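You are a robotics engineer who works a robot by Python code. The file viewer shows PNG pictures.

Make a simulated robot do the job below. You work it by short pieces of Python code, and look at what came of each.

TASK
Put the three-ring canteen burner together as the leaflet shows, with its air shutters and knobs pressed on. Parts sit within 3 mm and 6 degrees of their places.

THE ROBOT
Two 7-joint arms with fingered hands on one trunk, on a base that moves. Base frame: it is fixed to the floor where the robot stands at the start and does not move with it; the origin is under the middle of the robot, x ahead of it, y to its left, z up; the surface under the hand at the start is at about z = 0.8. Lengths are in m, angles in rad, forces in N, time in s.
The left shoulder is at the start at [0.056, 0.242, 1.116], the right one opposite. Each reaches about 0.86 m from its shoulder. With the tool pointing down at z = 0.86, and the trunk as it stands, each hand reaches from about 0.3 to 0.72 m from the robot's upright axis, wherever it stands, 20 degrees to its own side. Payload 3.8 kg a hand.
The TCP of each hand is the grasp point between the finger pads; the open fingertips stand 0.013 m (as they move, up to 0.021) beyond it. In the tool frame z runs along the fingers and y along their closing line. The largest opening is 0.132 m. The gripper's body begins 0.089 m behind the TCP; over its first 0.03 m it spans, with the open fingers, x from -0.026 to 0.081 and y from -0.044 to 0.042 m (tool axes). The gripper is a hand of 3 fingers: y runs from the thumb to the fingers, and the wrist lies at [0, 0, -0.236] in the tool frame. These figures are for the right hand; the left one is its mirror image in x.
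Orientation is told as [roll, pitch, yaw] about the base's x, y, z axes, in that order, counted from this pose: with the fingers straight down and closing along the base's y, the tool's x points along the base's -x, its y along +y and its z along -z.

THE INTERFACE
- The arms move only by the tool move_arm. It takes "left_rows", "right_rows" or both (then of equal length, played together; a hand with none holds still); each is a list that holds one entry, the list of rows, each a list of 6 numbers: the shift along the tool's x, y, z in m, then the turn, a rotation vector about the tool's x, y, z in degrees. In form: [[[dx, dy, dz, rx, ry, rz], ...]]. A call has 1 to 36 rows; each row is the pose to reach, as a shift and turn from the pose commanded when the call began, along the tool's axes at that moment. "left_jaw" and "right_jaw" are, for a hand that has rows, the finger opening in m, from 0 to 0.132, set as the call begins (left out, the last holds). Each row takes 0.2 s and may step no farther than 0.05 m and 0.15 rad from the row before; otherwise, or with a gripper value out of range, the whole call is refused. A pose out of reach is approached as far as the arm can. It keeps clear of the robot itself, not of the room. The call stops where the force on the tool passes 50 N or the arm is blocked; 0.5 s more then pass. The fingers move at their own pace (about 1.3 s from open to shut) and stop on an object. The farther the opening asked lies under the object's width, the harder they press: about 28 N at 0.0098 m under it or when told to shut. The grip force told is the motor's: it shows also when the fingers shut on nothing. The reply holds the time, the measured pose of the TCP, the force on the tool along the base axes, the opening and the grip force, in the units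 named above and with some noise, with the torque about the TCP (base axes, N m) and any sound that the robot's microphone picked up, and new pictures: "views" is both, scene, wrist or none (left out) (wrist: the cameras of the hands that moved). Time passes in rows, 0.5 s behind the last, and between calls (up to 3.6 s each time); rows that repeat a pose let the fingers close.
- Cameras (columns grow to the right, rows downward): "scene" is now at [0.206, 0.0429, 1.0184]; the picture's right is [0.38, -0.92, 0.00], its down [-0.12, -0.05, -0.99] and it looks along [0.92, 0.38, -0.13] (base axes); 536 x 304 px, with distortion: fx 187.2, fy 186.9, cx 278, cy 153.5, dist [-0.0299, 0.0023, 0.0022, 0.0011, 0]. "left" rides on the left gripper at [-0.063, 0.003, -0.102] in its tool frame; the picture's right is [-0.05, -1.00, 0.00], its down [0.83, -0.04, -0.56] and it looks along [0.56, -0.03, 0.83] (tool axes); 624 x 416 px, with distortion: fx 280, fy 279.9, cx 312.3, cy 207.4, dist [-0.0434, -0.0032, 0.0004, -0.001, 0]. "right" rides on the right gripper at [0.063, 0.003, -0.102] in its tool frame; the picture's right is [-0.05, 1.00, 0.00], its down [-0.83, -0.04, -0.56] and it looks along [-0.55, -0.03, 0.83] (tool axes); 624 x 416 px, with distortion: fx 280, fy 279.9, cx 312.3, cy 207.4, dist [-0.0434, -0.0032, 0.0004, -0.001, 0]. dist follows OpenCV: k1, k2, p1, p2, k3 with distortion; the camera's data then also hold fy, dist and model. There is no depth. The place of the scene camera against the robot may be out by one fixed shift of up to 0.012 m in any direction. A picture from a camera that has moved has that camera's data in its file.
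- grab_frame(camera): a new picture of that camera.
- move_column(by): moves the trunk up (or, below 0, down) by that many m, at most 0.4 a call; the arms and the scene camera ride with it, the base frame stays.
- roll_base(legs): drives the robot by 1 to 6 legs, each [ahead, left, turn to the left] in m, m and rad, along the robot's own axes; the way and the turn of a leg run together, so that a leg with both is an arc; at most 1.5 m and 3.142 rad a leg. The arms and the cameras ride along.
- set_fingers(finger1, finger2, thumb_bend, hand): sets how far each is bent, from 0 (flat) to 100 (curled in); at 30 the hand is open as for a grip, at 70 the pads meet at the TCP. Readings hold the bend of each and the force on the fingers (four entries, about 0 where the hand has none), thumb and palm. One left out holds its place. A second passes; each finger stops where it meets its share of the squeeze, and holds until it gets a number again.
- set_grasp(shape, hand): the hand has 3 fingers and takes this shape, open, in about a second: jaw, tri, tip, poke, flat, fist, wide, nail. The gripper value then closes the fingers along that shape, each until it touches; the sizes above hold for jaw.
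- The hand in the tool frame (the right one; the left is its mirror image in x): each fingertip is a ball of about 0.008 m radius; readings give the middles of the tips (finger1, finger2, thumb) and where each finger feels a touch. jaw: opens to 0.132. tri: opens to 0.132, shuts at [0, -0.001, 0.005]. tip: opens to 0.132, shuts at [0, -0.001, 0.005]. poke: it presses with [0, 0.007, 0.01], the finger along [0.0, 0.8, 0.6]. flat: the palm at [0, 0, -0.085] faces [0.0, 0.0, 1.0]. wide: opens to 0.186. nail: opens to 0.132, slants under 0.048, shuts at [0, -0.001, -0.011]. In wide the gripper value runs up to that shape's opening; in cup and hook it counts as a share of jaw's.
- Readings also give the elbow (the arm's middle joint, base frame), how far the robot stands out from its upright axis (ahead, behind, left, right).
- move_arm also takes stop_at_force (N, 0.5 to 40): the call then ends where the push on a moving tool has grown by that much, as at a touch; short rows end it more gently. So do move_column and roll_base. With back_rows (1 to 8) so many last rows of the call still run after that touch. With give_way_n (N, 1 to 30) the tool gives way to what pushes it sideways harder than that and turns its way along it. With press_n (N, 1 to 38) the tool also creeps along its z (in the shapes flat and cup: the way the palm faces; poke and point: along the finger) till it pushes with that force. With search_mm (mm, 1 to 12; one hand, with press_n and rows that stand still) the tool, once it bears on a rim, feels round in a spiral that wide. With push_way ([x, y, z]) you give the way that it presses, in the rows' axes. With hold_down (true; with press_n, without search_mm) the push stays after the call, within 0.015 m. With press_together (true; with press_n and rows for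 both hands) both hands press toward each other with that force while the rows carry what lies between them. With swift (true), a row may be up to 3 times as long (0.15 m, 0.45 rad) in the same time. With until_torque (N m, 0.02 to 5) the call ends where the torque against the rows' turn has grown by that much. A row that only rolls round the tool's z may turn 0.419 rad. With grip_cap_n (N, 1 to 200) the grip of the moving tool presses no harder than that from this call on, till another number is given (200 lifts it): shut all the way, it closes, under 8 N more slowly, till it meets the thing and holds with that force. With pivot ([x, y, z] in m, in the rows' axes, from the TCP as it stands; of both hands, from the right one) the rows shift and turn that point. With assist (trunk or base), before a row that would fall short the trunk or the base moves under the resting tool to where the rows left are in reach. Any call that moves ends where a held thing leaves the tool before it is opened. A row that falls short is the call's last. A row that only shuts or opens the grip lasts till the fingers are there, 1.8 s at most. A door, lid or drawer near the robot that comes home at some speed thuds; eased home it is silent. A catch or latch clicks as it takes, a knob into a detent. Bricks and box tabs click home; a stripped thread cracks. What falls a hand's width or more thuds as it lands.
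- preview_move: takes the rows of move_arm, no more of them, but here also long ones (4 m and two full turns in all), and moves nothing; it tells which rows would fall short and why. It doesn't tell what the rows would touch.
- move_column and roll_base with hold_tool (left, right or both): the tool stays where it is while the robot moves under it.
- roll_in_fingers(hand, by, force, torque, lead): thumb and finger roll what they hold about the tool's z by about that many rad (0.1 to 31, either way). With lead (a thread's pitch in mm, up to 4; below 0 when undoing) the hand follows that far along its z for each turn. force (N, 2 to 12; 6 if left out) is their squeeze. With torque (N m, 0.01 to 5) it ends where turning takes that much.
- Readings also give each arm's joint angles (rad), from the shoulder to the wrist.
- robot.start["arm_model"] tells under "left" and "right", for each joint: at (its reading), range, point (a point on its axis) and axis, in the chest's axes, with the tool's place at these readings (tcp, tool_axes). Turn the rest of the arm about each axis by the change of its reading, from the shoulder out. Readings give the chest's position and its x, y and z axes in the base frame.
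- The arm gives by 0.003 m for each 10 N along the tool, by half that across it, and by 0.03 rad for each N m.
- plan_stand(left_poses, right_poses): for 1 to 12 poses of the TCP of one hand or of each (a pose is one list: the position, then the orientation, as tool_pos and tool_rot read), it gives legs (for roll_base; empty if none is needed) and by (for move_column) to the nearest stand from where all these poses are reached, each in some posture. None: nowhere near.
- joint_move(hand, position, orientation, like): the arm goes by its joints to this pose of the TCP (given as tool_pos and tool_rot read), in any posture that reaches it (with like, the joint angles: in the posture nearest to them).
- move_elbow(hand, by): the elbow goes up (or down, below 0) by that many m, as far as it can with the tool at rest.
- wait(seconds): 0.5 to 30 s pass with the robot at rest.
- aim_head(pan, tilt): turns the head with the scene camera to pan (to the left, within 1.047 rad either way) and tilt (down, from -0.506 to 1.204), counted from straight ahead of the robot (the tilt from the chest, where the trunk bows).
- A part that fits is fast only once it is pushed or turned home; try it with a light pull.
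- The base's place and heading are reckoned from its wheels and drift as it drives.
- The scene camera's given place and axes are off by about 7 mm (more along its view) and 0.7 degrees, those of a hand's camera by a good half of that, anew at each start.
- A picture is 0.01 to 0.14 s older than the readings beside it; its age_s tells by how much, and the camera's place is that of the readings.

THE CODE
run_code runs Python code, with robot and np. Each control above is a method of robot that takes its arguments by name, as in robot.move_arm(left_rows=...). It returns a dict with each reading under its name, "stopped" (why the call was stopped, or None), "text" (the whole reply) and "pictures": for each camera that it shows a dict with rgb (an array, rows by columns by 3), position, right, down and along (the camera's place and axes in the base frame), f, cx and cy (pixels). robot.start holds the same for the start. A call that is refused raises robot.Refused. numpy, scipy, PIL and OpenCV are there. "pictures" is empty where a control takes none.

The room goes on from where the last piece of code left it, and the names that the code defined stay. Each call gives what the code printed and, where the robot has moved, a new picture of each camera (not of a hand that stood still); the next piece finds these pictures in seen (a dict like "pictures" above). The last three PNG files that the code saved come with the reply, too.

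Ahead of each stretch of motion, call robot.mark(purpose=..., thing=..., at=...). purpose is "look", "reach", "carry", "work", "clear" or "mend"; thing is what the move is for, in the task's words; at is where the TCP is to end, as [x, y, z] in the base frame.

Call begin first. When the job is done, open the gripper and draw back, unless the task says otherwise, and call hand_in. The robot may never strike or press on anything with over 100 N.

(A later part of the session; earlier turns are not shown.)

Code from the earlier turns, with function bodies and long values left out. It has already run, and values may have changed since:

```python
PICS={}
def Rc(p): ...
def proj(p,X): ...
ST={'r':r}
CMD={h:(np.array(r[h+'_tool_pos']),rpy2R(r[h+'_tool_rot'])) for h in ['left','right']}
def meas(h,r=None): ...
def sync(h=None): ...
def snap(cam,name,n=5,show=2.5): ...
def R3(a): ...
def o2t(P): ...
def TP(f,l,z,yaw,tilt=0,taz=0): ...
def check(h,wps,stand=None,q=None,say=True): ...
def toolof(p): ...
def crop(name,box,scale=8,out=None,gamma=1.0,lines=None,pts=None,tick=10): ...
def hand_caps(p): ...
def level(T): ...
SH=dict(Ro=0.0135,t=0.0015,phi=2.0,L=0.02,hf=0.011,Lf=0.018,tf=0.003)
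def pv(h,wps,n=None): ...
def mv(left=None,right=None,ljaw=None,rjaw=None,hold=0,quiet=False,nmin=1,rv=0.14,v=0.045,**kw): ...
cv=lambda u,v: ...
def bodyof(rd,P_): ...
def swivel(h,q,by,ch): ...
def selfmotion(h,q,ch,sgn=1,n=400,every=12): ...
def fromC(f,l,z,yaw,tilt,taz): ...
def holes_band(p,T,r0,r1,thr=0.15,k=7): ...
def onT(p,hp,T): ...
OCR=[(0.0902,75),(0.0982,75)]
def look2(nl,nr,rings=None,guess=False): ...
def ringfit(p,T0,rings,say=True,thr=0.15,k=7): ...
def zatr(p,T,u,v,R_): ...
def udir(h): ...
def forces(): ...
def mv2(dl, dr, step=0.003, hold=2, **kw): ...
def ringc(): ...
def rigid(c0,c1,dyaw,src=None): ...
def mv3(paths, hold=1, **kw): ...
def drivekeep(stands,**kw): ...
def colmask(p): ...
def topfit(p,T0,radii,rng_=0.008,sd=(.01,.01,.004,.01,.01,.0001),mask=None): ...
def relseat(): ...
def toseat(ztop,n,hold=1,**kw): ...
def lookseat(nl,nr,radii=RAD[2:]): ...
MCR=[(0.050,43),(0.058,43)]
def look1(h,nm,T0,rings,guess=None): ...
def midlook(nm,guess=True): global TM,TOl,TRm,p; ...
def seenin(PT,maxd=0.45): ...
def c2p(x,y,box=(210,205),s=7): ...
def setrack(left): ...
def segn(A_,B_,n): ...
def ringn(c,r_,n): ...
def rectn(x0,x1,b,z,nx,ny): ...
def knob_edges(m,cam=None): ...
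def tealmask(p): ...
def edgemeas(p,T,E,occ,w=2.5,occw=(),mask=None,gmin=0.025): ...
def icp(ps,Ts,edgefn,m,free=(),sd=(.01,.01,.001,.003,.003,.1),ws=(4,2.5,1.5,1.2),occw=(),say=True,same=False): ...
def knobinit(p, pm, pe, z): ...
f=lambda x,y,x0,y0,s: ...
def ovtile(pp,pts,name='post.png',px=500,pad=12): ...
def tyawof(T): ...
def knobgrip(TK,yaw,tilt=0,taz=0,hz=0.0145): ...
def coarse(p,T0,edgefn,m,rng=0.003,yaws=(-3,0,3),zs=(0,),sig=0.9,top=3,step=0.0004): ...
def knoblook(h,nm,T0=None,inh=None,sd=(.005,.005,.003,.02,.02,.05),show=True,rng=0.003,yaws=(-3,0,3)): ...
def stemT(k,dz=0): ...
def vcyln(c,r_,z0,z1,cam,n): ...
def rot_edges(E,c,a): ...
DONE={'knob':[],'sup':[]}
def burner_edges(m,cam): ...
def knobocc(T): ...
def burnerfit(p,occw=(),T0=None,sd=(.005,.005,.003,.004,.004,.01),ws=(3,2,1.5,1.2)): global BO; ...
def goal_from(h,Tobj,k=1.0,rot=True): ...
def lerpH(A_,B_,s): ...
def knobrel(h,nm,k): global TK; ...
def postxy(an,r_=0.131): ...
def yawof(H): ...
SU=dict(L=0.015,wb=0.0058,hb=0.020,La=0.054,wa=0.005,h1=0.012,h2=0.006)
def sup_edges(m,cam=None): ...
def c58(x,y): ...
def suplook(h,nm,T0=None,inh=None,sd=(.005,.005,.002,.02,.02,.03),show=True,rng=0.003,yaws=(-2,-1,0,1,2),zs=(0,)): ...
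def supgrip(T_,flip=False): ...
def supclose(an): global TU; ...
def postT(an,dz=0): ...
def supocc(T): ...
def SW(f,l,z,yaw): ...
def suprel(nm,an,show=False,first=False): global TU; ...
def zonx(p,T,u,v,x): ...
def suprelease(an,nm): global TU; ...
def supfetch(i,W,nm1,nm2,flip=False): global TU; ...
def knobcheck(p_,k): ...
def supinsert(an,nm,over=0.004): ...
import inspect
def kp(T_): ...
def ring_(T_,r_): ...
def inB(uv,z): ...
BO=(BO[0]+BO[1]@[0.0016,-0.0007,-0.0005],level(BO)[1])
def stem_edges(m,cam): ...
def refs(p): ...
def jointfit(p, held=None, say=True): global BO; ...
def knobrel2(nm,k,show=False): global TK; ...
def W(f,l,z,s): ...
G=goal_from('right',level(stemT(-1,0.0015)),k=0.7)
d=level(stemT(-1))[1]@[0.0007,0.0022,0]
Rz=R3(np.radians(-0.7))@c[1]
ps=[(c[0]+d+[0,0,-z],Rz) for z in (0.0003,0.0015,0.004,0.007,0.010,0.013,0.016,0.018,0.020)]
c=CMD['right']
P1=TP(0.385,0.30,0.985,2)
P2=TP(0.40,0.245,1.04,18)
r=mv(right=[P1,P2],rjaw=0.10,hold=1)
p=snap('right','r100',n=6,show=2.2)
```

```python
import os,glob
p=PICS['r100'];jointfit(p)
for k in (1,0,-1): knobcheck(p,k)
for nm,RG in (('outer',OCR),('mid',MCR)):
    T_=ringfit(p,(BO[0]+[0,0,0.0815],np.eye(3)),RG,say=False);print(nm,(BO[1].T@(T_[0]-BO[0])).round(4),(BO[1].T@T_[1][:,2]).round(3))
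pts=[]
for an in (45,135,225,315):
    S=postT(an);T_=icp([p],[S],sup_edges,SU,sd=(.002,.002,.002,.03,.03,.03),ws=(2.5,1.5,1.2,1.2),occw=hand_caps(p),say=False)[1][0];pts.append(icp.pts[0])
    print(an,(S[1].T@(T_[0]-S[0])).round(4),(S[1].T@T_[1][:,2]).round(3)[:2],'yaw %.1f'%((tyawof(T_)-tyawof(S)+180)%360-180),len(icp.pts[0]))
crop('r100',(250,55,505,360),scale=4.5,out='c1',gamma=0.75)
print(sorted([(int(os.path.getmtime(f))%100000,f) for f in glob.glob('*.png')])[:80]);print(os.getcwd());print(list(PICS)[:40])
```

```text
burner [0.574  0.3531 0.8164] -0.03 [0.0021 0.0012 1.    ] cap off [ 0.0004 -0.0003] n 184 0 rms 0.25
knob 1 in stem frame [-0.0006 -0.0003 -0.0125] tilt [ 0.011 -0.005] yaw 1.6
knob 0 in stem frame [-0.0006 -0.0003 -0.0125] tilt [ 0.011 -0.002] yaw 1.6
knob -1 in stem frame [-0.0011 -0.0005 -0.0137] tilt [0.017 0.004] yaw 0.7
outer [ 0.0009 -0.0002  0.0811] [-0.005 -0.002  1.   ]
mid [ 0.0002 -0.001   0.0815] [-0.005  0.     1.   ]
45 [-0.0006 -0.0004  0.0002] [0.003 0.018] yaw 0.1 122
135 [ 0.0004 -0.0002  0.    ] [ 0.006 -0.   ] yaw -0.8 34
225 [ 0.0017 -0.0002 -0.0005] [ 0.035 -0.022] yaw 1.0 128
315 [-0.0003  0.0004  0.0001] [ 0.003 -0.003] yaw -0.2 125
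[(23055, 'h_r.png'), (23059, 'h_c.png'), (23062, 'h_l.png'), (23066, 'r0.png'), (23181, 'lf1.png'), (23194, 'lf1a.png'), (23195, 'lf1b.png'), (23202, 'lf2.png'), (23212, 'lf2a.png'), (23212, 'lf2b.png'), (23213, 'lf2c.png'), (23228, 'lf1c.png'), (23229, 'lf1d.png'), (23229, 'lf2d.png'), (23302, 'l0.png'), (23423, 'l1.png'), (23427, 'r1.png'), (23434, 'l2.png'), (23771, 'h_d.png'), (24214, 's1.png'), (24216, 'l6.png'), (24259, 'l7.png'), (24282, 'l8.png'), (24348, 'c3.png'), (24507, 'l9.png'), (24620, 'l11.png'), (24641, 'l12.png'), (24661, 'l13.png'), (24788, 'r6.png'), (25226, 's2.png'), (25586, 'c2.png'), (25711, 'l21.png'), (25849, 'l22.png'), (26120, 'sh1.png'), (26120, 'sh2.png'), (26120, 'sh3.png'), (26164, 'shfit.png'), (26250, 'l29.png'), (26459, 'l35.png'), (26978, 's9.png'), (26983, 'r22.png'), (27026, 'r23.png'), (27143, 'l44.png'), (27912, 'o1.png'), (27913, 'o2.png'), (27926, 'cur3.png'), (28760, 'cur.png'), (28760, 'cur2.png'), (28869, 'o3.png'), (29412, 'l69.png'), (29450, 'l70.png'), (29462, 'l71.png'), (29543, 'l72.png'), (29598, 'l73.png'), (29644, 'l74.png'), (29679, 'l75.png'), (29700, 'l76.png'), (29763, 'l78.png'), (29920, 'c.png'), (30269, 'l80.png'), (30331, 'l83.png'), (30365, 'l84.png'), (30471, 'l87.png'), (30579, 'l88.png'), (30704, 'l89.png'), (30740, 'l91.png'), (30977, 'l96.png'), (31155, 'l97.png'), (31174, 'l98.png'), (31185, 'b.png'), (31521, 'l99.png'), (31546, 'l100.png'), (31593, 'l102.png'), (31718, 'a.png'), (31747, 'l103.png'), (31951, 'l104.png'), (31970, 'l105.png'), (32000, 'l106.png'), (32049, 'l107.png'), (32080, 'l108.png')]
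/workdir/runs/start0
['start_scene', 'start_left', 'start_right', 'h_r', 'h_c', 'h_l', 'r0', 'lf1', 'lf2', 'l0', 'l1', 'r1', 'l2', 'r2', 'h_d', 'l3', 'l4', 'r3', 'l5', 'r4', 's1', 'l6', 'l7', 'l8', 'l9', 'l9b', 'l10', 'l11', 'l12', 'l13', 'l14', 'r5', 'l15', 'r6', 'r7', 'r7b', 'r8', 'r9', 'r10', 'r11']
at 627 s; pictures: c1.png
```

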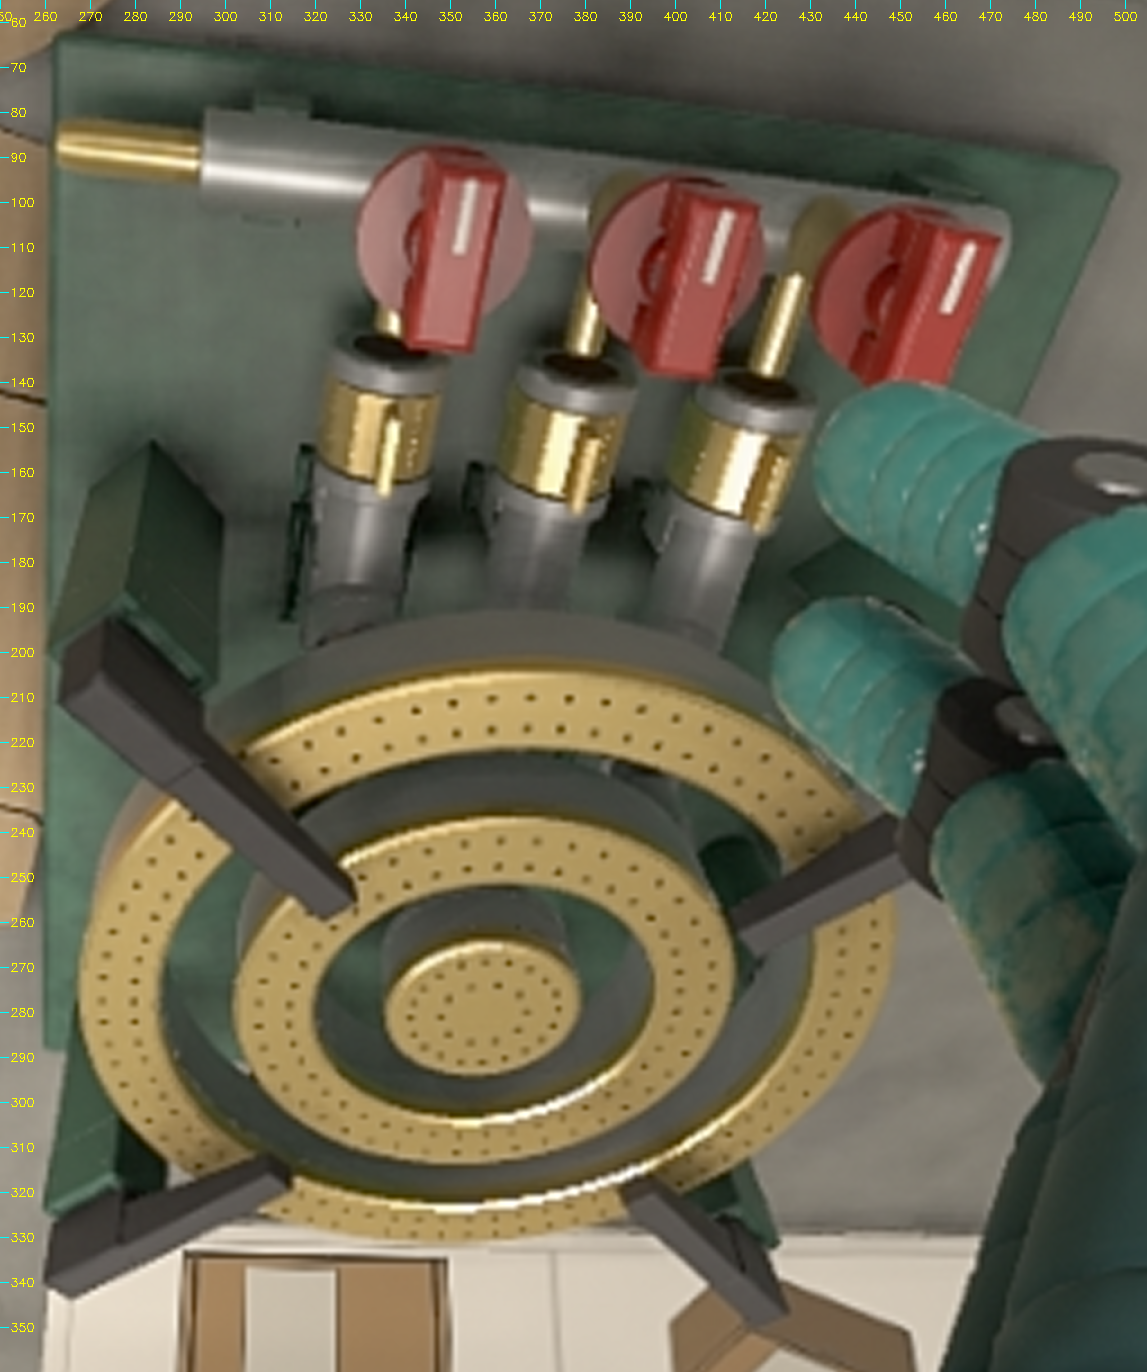

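View /workdir/runs/start0/lf2.png

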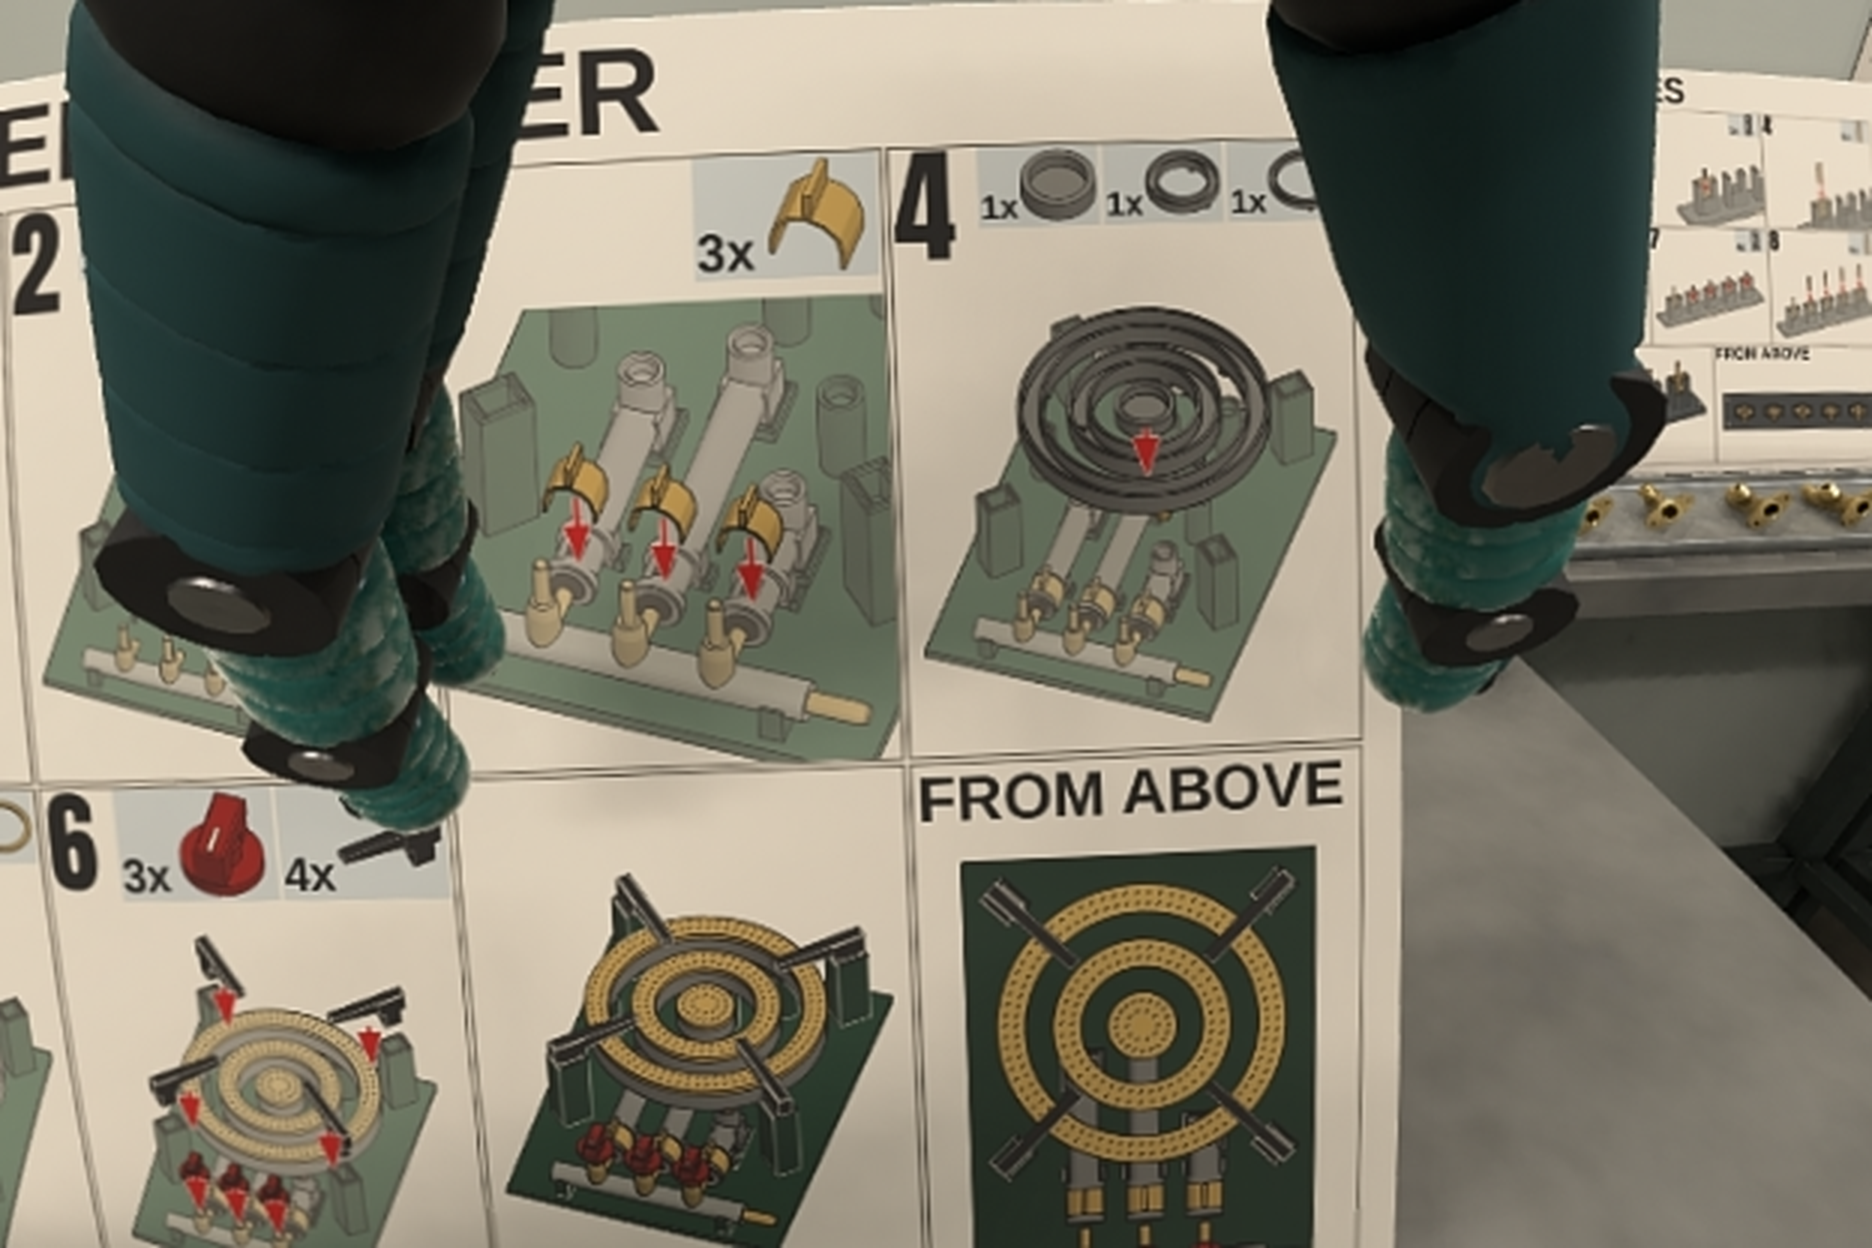

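View /workdir/runs/start0/lf1.png

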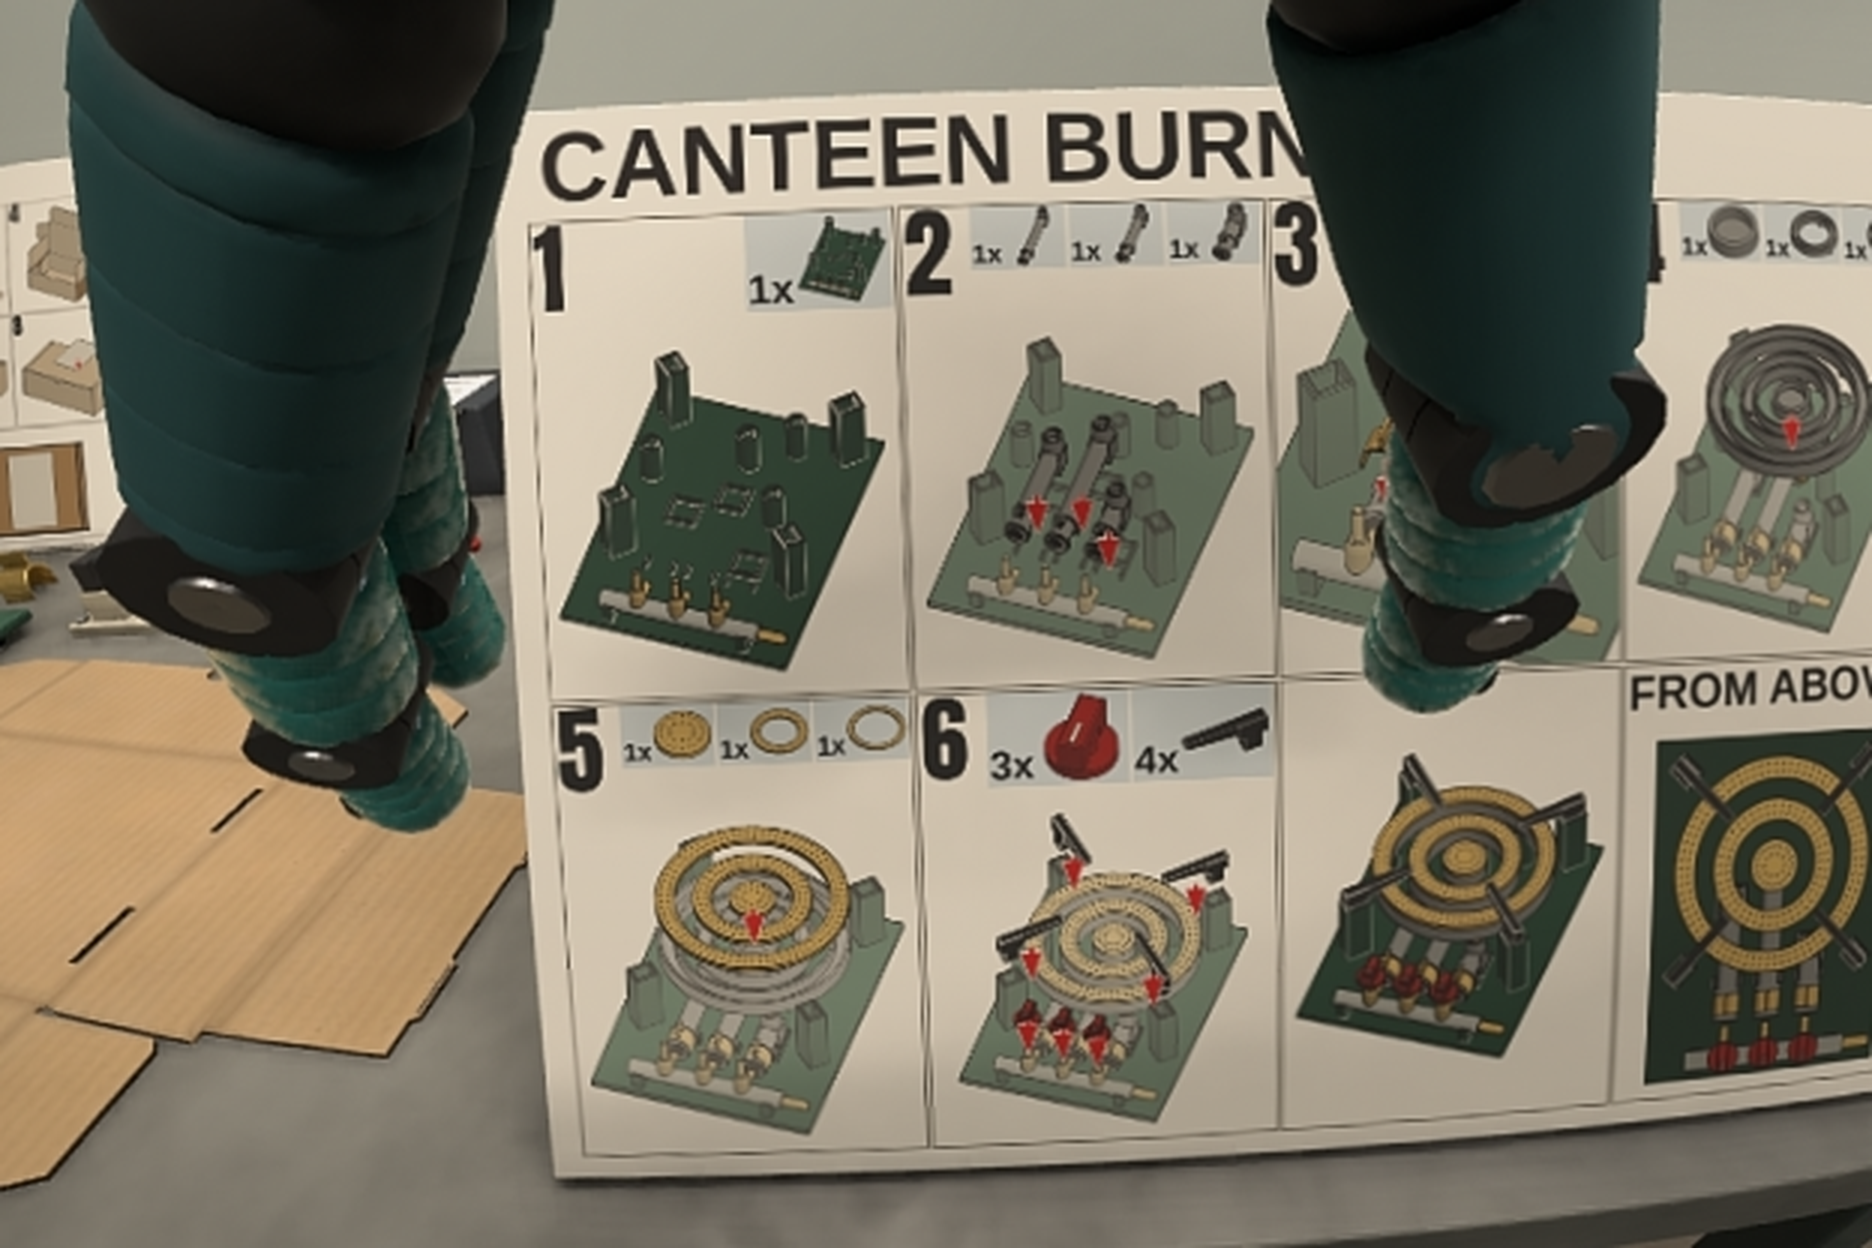

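```python
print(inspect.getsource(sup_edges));print(SU);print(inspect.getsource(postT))
BOkeep=BO
res={}
for nm in ('r96','r97','r98','r99','r100'):
    p=PICS[nm];BO=BOkeep;jointfit(p,say=False)
    for an in (45,135,225,315):
        S=postT(an)
        try:
            T_=icp([p],[S],sup_edges,SU,sd=(.002,.002,.002,.03,.03,.03),ws=(3,2,1.5,1.2,1.2),occw=hand_caps(p),say=False)[1][0]
        except Exception as e: continue
        if len(icp.pts[0])<70: continue
        print(nm,an,(S[1].T@(T_[0]-S[0])).round(4),(S[1].T@T_[1][:,2]).round(3)[:2],'yaw %.1f'%((tyawof(T_)-tyawof(S)+180)%360-180),len(icp.pts[0]))
        res[nm,an]=(T_,S,icp.pts[0])
ks=[k for k in res if k[1]==225]
ovtile([PICS[k[0]] for k in ks],[res[k][2] for k in ks],px=520,pad=14)
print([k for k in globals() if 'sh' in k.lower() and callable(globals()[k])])
```

```text
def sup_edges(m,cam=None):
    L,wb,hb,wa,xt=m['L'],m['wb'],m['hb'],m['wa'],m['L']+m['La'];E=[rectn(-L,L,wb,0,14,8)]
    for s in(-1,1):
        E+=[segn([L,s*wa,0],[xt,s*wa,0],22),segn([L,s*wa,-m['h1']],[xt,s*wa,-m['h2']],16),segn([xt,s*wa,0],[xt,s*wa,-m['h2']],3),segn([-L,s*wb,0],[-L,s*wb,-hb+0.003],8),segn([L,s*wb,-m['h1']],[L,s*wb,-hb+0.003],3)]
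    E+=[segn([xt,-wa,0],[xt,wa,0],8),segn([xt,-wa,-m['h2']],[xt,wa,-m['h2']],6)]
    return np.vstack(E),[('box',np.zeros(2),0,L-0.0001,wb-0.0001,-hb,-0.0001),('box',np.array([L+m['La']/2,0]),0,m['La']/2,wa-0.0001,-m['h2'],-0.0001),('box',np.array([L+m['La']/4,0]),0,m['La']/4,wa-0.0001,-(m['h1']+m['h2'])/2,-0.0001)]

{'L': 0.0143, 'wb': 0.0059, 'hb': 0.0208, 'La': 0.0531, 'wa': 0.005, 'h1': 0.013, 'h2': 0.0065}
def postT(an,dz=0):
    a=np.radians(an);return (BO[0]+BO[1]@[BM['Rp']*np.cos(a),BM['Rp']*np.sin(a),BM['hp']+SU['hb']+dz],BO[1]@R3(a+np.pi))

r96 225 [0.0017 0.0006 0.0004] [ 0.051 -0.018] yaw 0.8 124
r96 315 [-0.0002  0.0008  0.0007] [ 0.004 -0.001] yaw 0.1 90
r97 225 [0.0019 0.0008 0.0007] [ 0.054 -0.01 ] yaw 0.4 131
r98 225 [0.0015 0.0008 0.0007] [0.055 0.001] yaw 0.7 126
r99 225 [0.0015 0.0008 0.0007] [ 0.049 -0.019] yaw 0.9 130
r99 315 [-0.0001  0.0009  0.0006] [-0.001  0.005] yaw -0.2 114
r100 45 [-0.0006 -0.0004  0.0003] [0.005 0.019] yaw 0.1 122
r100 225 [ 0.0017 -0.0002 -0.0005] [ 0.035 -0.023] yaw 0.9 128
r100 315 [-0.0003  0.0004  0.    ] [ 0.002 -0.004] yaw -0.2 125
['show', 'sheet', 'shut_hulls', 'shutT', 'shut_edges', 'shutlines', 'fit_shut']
at 627 s; pictures: post.png
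```

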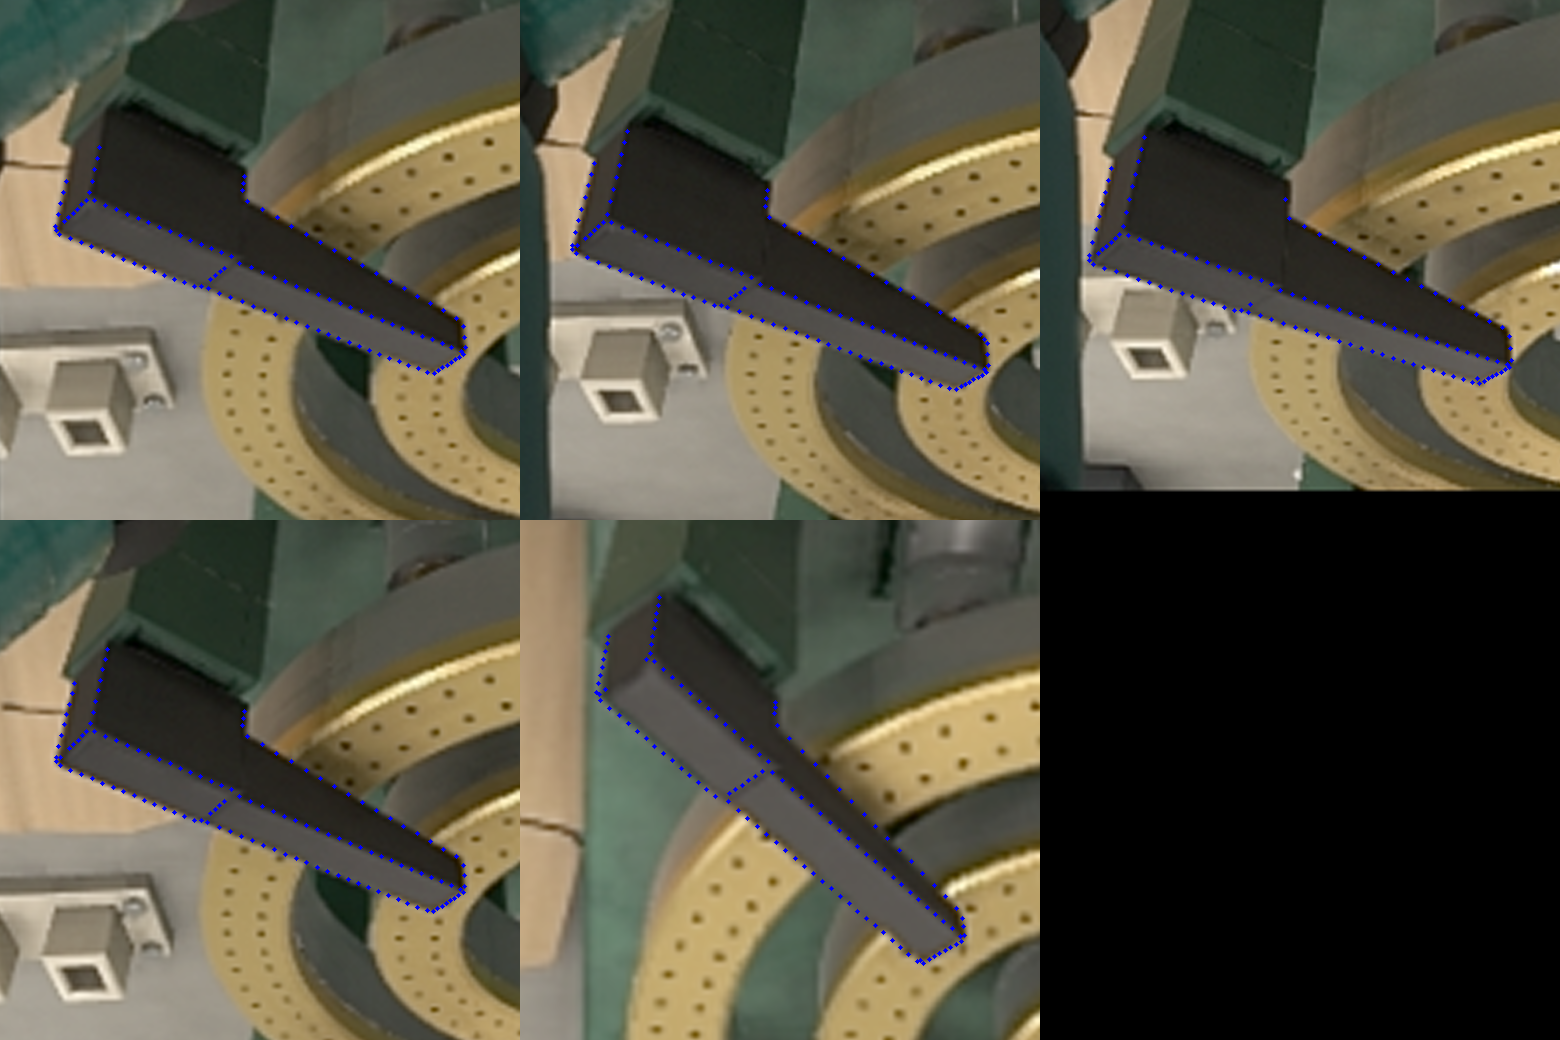

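```python
names=[k for k in PICS if k[0] in 'rl' and k[1:].isdigit() and ((k[0]=='r' and int(k[1:])>=72))]
print(names)
res2={}
for nm in names:
    p=PICS[nm];BO=BOkeep
    U=proj(p,postT(135)[0]+postT(135)[1]@[0.02,0,0])[0];cz=((postT(135)[0]-p['position'])@Rc(p))[2]
    if cz<0.03 or not(0<U[0]<624 and 0<U[1]<416): continue
    try:
        jointfit(p,say=False);S=postT(135)
        T_=icp([p],[S],sup_edges,SU,sd=(.002,.002,.002,.03,.03,.03),ws=(3,2,1.5,1.2,1.2),occw=hand_caps(p),say=False)[1][0]
    except Exception as e: print(nm,'x');continue
    if len(icp.pts[0])<25: continue
    print(nm,(S[1].T@(T_[0]-S[0])).round(4),(S[1].T@T_[1][:,2]).round(3)[:2],'yaw %.1f'%((tyawof(T_)-tyawof(S)+180)%360-180),len(icp.pts[0]));res2[nm]=icp.pts[0]
BO=BOkeep
ks=list(res2)[-9:];print(ks);ovtile([PICS[k] for k in ks],[res2[k] for k in ks],px=450,pad=25)
```

```text
['r72', 'r73', 'r74', 'r75', 'r76', 'r77', 'r78', 'r79', 'r80', 'r81', 'r82', 'r83', 'r84', 'r85', 'r86', 'r87', 'r88', 'r89', 'r90', 'r91', 'r92', 'r93', 'r94', 'r95', 'r96', 'r97', 'r98', 'r99', 'r100']
r72 [-0.0004  0.      0.0012] [ 0.003 -0.011] yaw -0.8 132
r82 [ 0.0001 -0.0003  0.0011] [0.012 0.016] yaw -0.9 138
r84 [ 0.0001 -0.0003  0.0008] [0.008 0.015] yaw -1.0 137
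r88 [ 0.0001 -0.0009 -0.0006] [-0.004  0.002] yaw -0.3 31
r92 [ 0.0001 -0.0008 -0.0003] [-0.002 -0.002] yaw -0.5 41
r100 [ 0.0004 -0.0002 -0.    ] [ 0.006 -0.001] yaw -0.8 34
['r72', 'r82', 'r84', 'r88', 'r92', 'r100']
at 627 s; pictures: post.png
```

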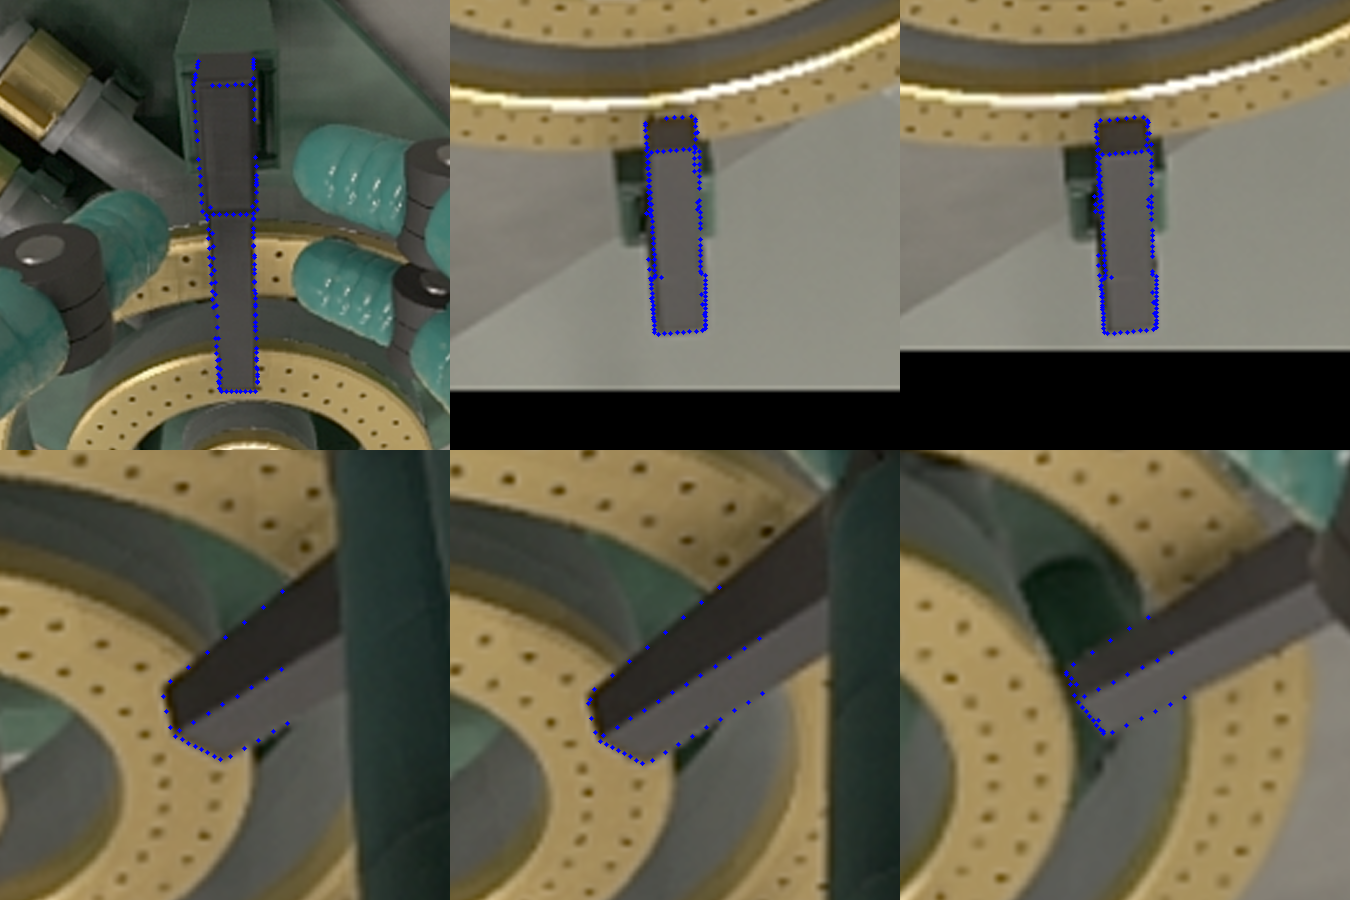

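```python
print(SH)
p=PICS['r100'];BO=BOkeep;jointfit(p)
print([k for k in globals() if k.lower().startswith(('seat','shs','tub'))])
for zt in (0.0440,0.046,0.048):
    print(zt,[ (onT(p,np.array([a,b]),(BO[0]+BO[1]@[0,0,zt],BO[1]))[:,:2]).round(4).tolist() for a,b in (((337.6,147.5),(335.4,165)),((381.3,151),(378,169)),((423.7,154),(418.6,173)))])
crop('r100',(312,120,440,185),scale=10,out='c1',gamma=0.8)
S=postT(225);print(o2t(S[0]),tyawof(S),o2t(CMD['right'][0]))
print(ST['r']['right_fingertips'])
```

```text
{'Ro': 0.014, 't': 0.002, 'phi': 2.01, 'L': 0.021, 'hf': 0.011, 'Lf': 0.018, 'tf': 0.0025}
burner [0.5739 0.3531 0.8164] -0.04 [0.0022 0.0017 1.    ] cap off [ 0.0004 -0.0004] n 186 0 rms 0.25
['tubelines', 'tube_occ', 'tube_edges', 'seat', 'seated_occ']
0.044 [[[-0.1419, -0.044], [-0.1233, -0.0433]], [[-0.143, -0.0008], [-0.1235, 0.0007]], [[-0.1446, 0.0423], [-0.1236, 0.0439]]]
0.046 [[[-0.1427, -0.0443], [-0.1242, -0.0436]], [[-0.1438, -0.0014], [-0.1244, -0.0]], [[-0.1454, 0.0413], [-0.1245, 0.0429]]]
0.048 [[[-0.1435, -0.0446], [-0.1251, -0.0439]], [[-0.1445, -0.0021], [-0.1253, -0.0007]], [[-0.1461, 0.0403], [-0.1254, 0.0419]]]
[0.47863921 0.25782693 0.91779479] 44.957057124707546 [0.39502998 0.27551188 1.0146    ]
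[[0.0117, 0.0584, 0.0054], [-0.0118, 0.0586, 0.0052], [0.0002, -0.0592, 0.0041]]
at 627 s; pictures: c1.png
```

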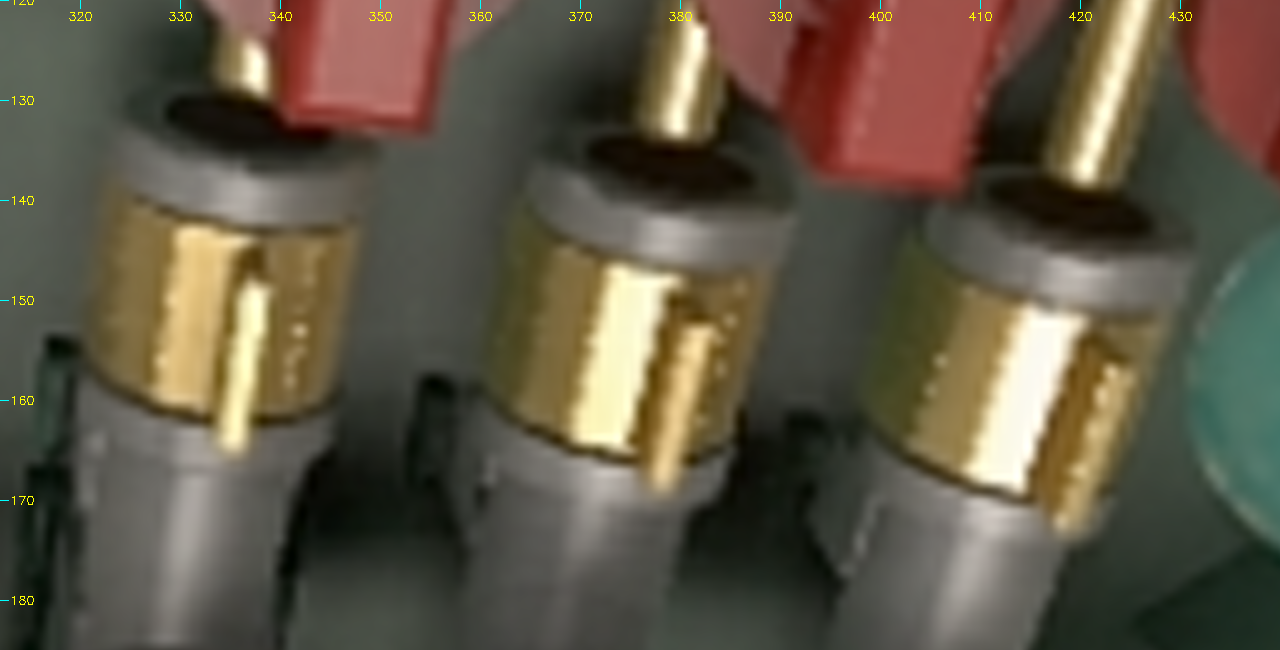

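```python
S=postT(225);tt=np.array(ST['r']['right_fingertips'][2])
Rg=TP(0,0,0,18)[1];tipgoal=S[0]+S[1]@[0.003,0.0005,0.008+0.010]
Hh=(tipgoal-Rg@tt,Rg);c=CMD['right'];mid=(Hh[0]+(c[0]-Hh[0])*[0.25,0.25,0.45],lerpH(c,Hh,0.7)[1])
check('right',[mid,Hh,(Hh[0]+[0,0,-0.014],Hh[1])]);t_=pv('right',[mid,Hh,(Hh[0]+[0,0,-0.014],Hh[1])])['text'];print(t_[:400])
if t_.startswith('every row'):
    robot.mark(purpose='mend',thing='pan support',at=list(map(float,Hh[0]+[0,0,-0.011])))
    r=mv(right=[mid,(Hh[0],Hh[1],0.022)],hold=1)
    p=snap('right','r101',n=4,show=2)
    def supstate(p,an=225,show=True):
        jointfit(p);S=postT(an);H=toolof(p)
        T_=icp([p],[S],sup_edges,SU,sd=(.002,.002,.002,.04,.04,.03),ws=(3,2,1.5,1.2,1.2),occw=hand_caps(p),say=False)[1][0]
        tip=H[0]+H[1]@np.array(p['read']['right_fingertips'][2])
        print('support',(S[1].T@(T_[0]-S[0])).round(4),'tilt',(S[1].T@T_[1][:,2]).round(3)[:2],'yaw %.1f'%((tyawof(T_)-tyawof(S)+180)%360-180),len(icp.pts[0]),'thumb in seat frame',(S[1].T@(tip-S[0])).round(4))
        if show: ovtile([p],[np.vstack([icp.pts[0],tip[None]])],px=700,pad=40)
        return T_
    supstate(p)
```

```text
right err max 0.0000/0.000 end 0.0000 q [ 0.68  1.11 -0.45  2.25  1.36 -1.88  0.06] elbowT [0.54  0.041 1.077] {}
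every row is in reach
right fingertips at the last pose, as now bent (base frame): [[0.346, 0.449, 0.921], [0.367, 0.461, 0.921], [0.413, 0.352, 0.923]]
t 628.4 stopped: None | base [-0.008, 0.2376, 1.087] chest [-0.0191, 0.2207, 1.1847]
right pos [0.3854, 0.4049, 0.9385] rot [-0.1  0.  29. ] F [0.2, -0.2, -0.4] M [0.0, 0.0, 0.03] w 0.0969 g 0.0 q [0.829, 1.281, -0.634, 2.264, 1.478, -1.71, 0.105] elb [0.533, 0.1427, 1.1362]
  >> right joints allow a turn about the tool's z of: [2.793, -2.967]
  T [0.4617 0.3151 0.9385] err [-0.0003 -0.0017 -0.0014] elbowT [0.556 0.029 1.136] ff [0.0, 0.0, 0.0, 0.0, 0.1, 0.0]
burner [0.5738 0.3537 0.8161] -0.01 [ 1.e-04 -1.e-03  1.e+00] cap off [ 0.0005 -0.0005] n 117 0 rms 0.18
support [0.0014 0.0002 0.0008] tilt [ 0.041 -0.02 ] yaw 0.9 113 thumb in seat frame [0.0035 0.0016 0.0182]
at 628 s; pictures: scene, right, r101.png, post.png
```

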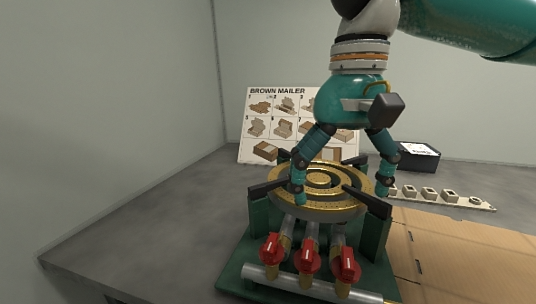

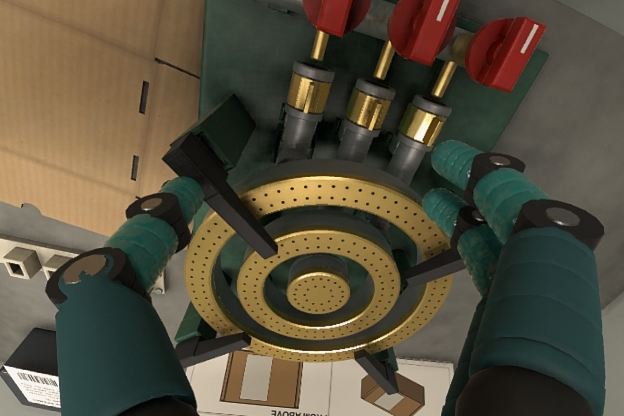

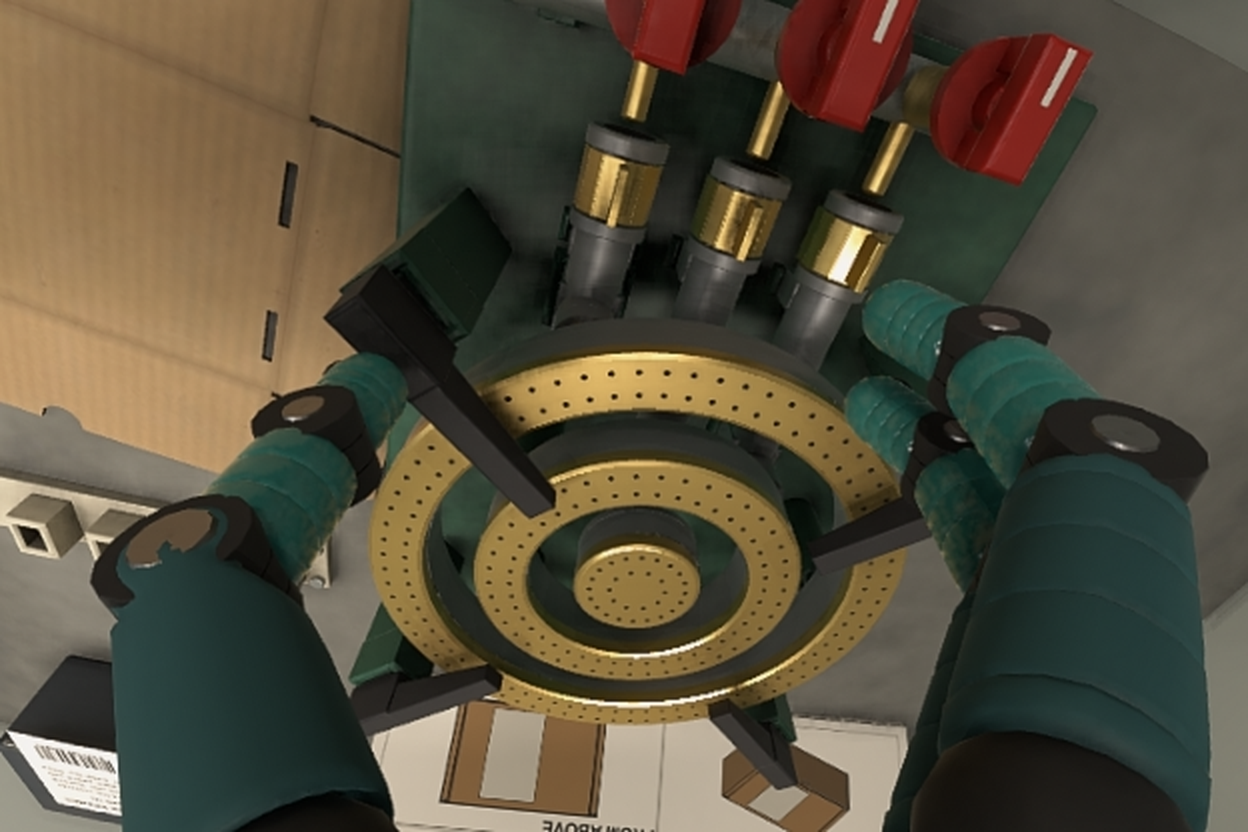

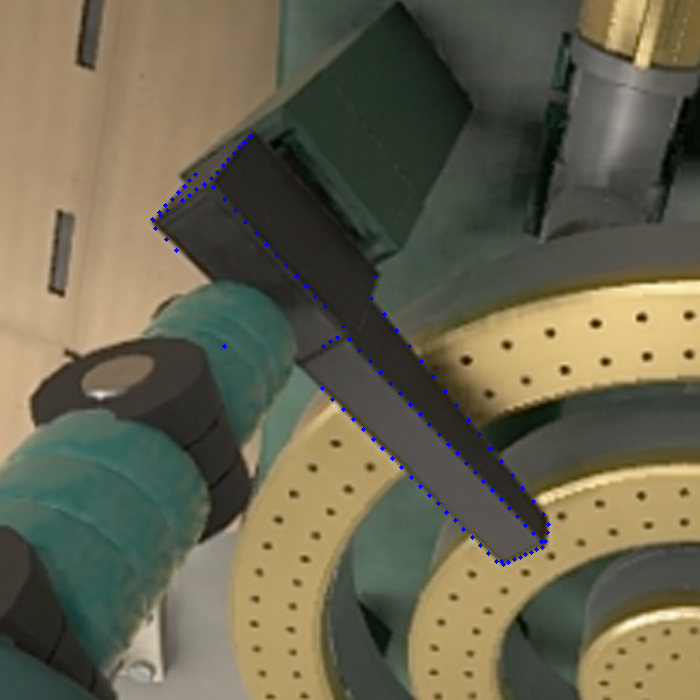

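```python
S=postT(225);c=CMD['right'];d=level(S)[1]@[0,-0.0015,0]
ps=[(c[0]+d+level(S)[1]@[x,0,-z],c[1]) for x,z in ((0,0.004),(0,0.007),(-0.0003,0.009),(-0.0008,0.0105),(-0.0015,0.0118),(-0.002,0.0128))]
r=mv3({'right':ps},hold=1,stop_at_force=4);print([l for l in r['text'].split('\n') if l.startswith(('heard','right_wrist','right_mean','right_finger','right_touch'))])
if r['stopped']: sync('right')
p=snap('right','r102',n=4,show=0);supstate(p)
```

```text
t 630.4 stopped stopped in row 7 (right hand): the force on the tool changed by as much as was asked; the commanded pose now lies on the row's line, as far along as the tool got
!! CMD stale
  right [0.4603 0.3121 0.9284] [-0.1  0.  29. ] err [-0.0011 -0.0049 -0.0115] ff [0.0, 0.0, 0.1, 0.1, 1.0, 0.0] elb [0.554 0.03  1.134]
['right_wrist_force: [0.4, 0.4, 1.8]', 'right_finger forces: [0.0, 0.0, 0.1, 0.1, 1.0, 0.0]', 'right_fingertips: [[0.0117, 0.0584, 0.0054], [-0.0118, 0.0586, 0.0052], [0.0002, -0.0592, 0.0041]]', 'right_touch: [-, -, [0.0021, -0.0633, 0.0124]]']
burner [0.5743 0.3522 0.8161] -0.03 [-0.e+00 -7.e-04  1.e+00] cap off [ 0.0005 -0.0005] n 118 0 rms 0.18
support [-0.0002  0.0007  0.0006] tilt [-0.024 -0.023] yaw 0.6 104 thumb in seat frame [0.0001 0.0002 0.0084]
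at 630 s; pictures: scene, right, post.png
```

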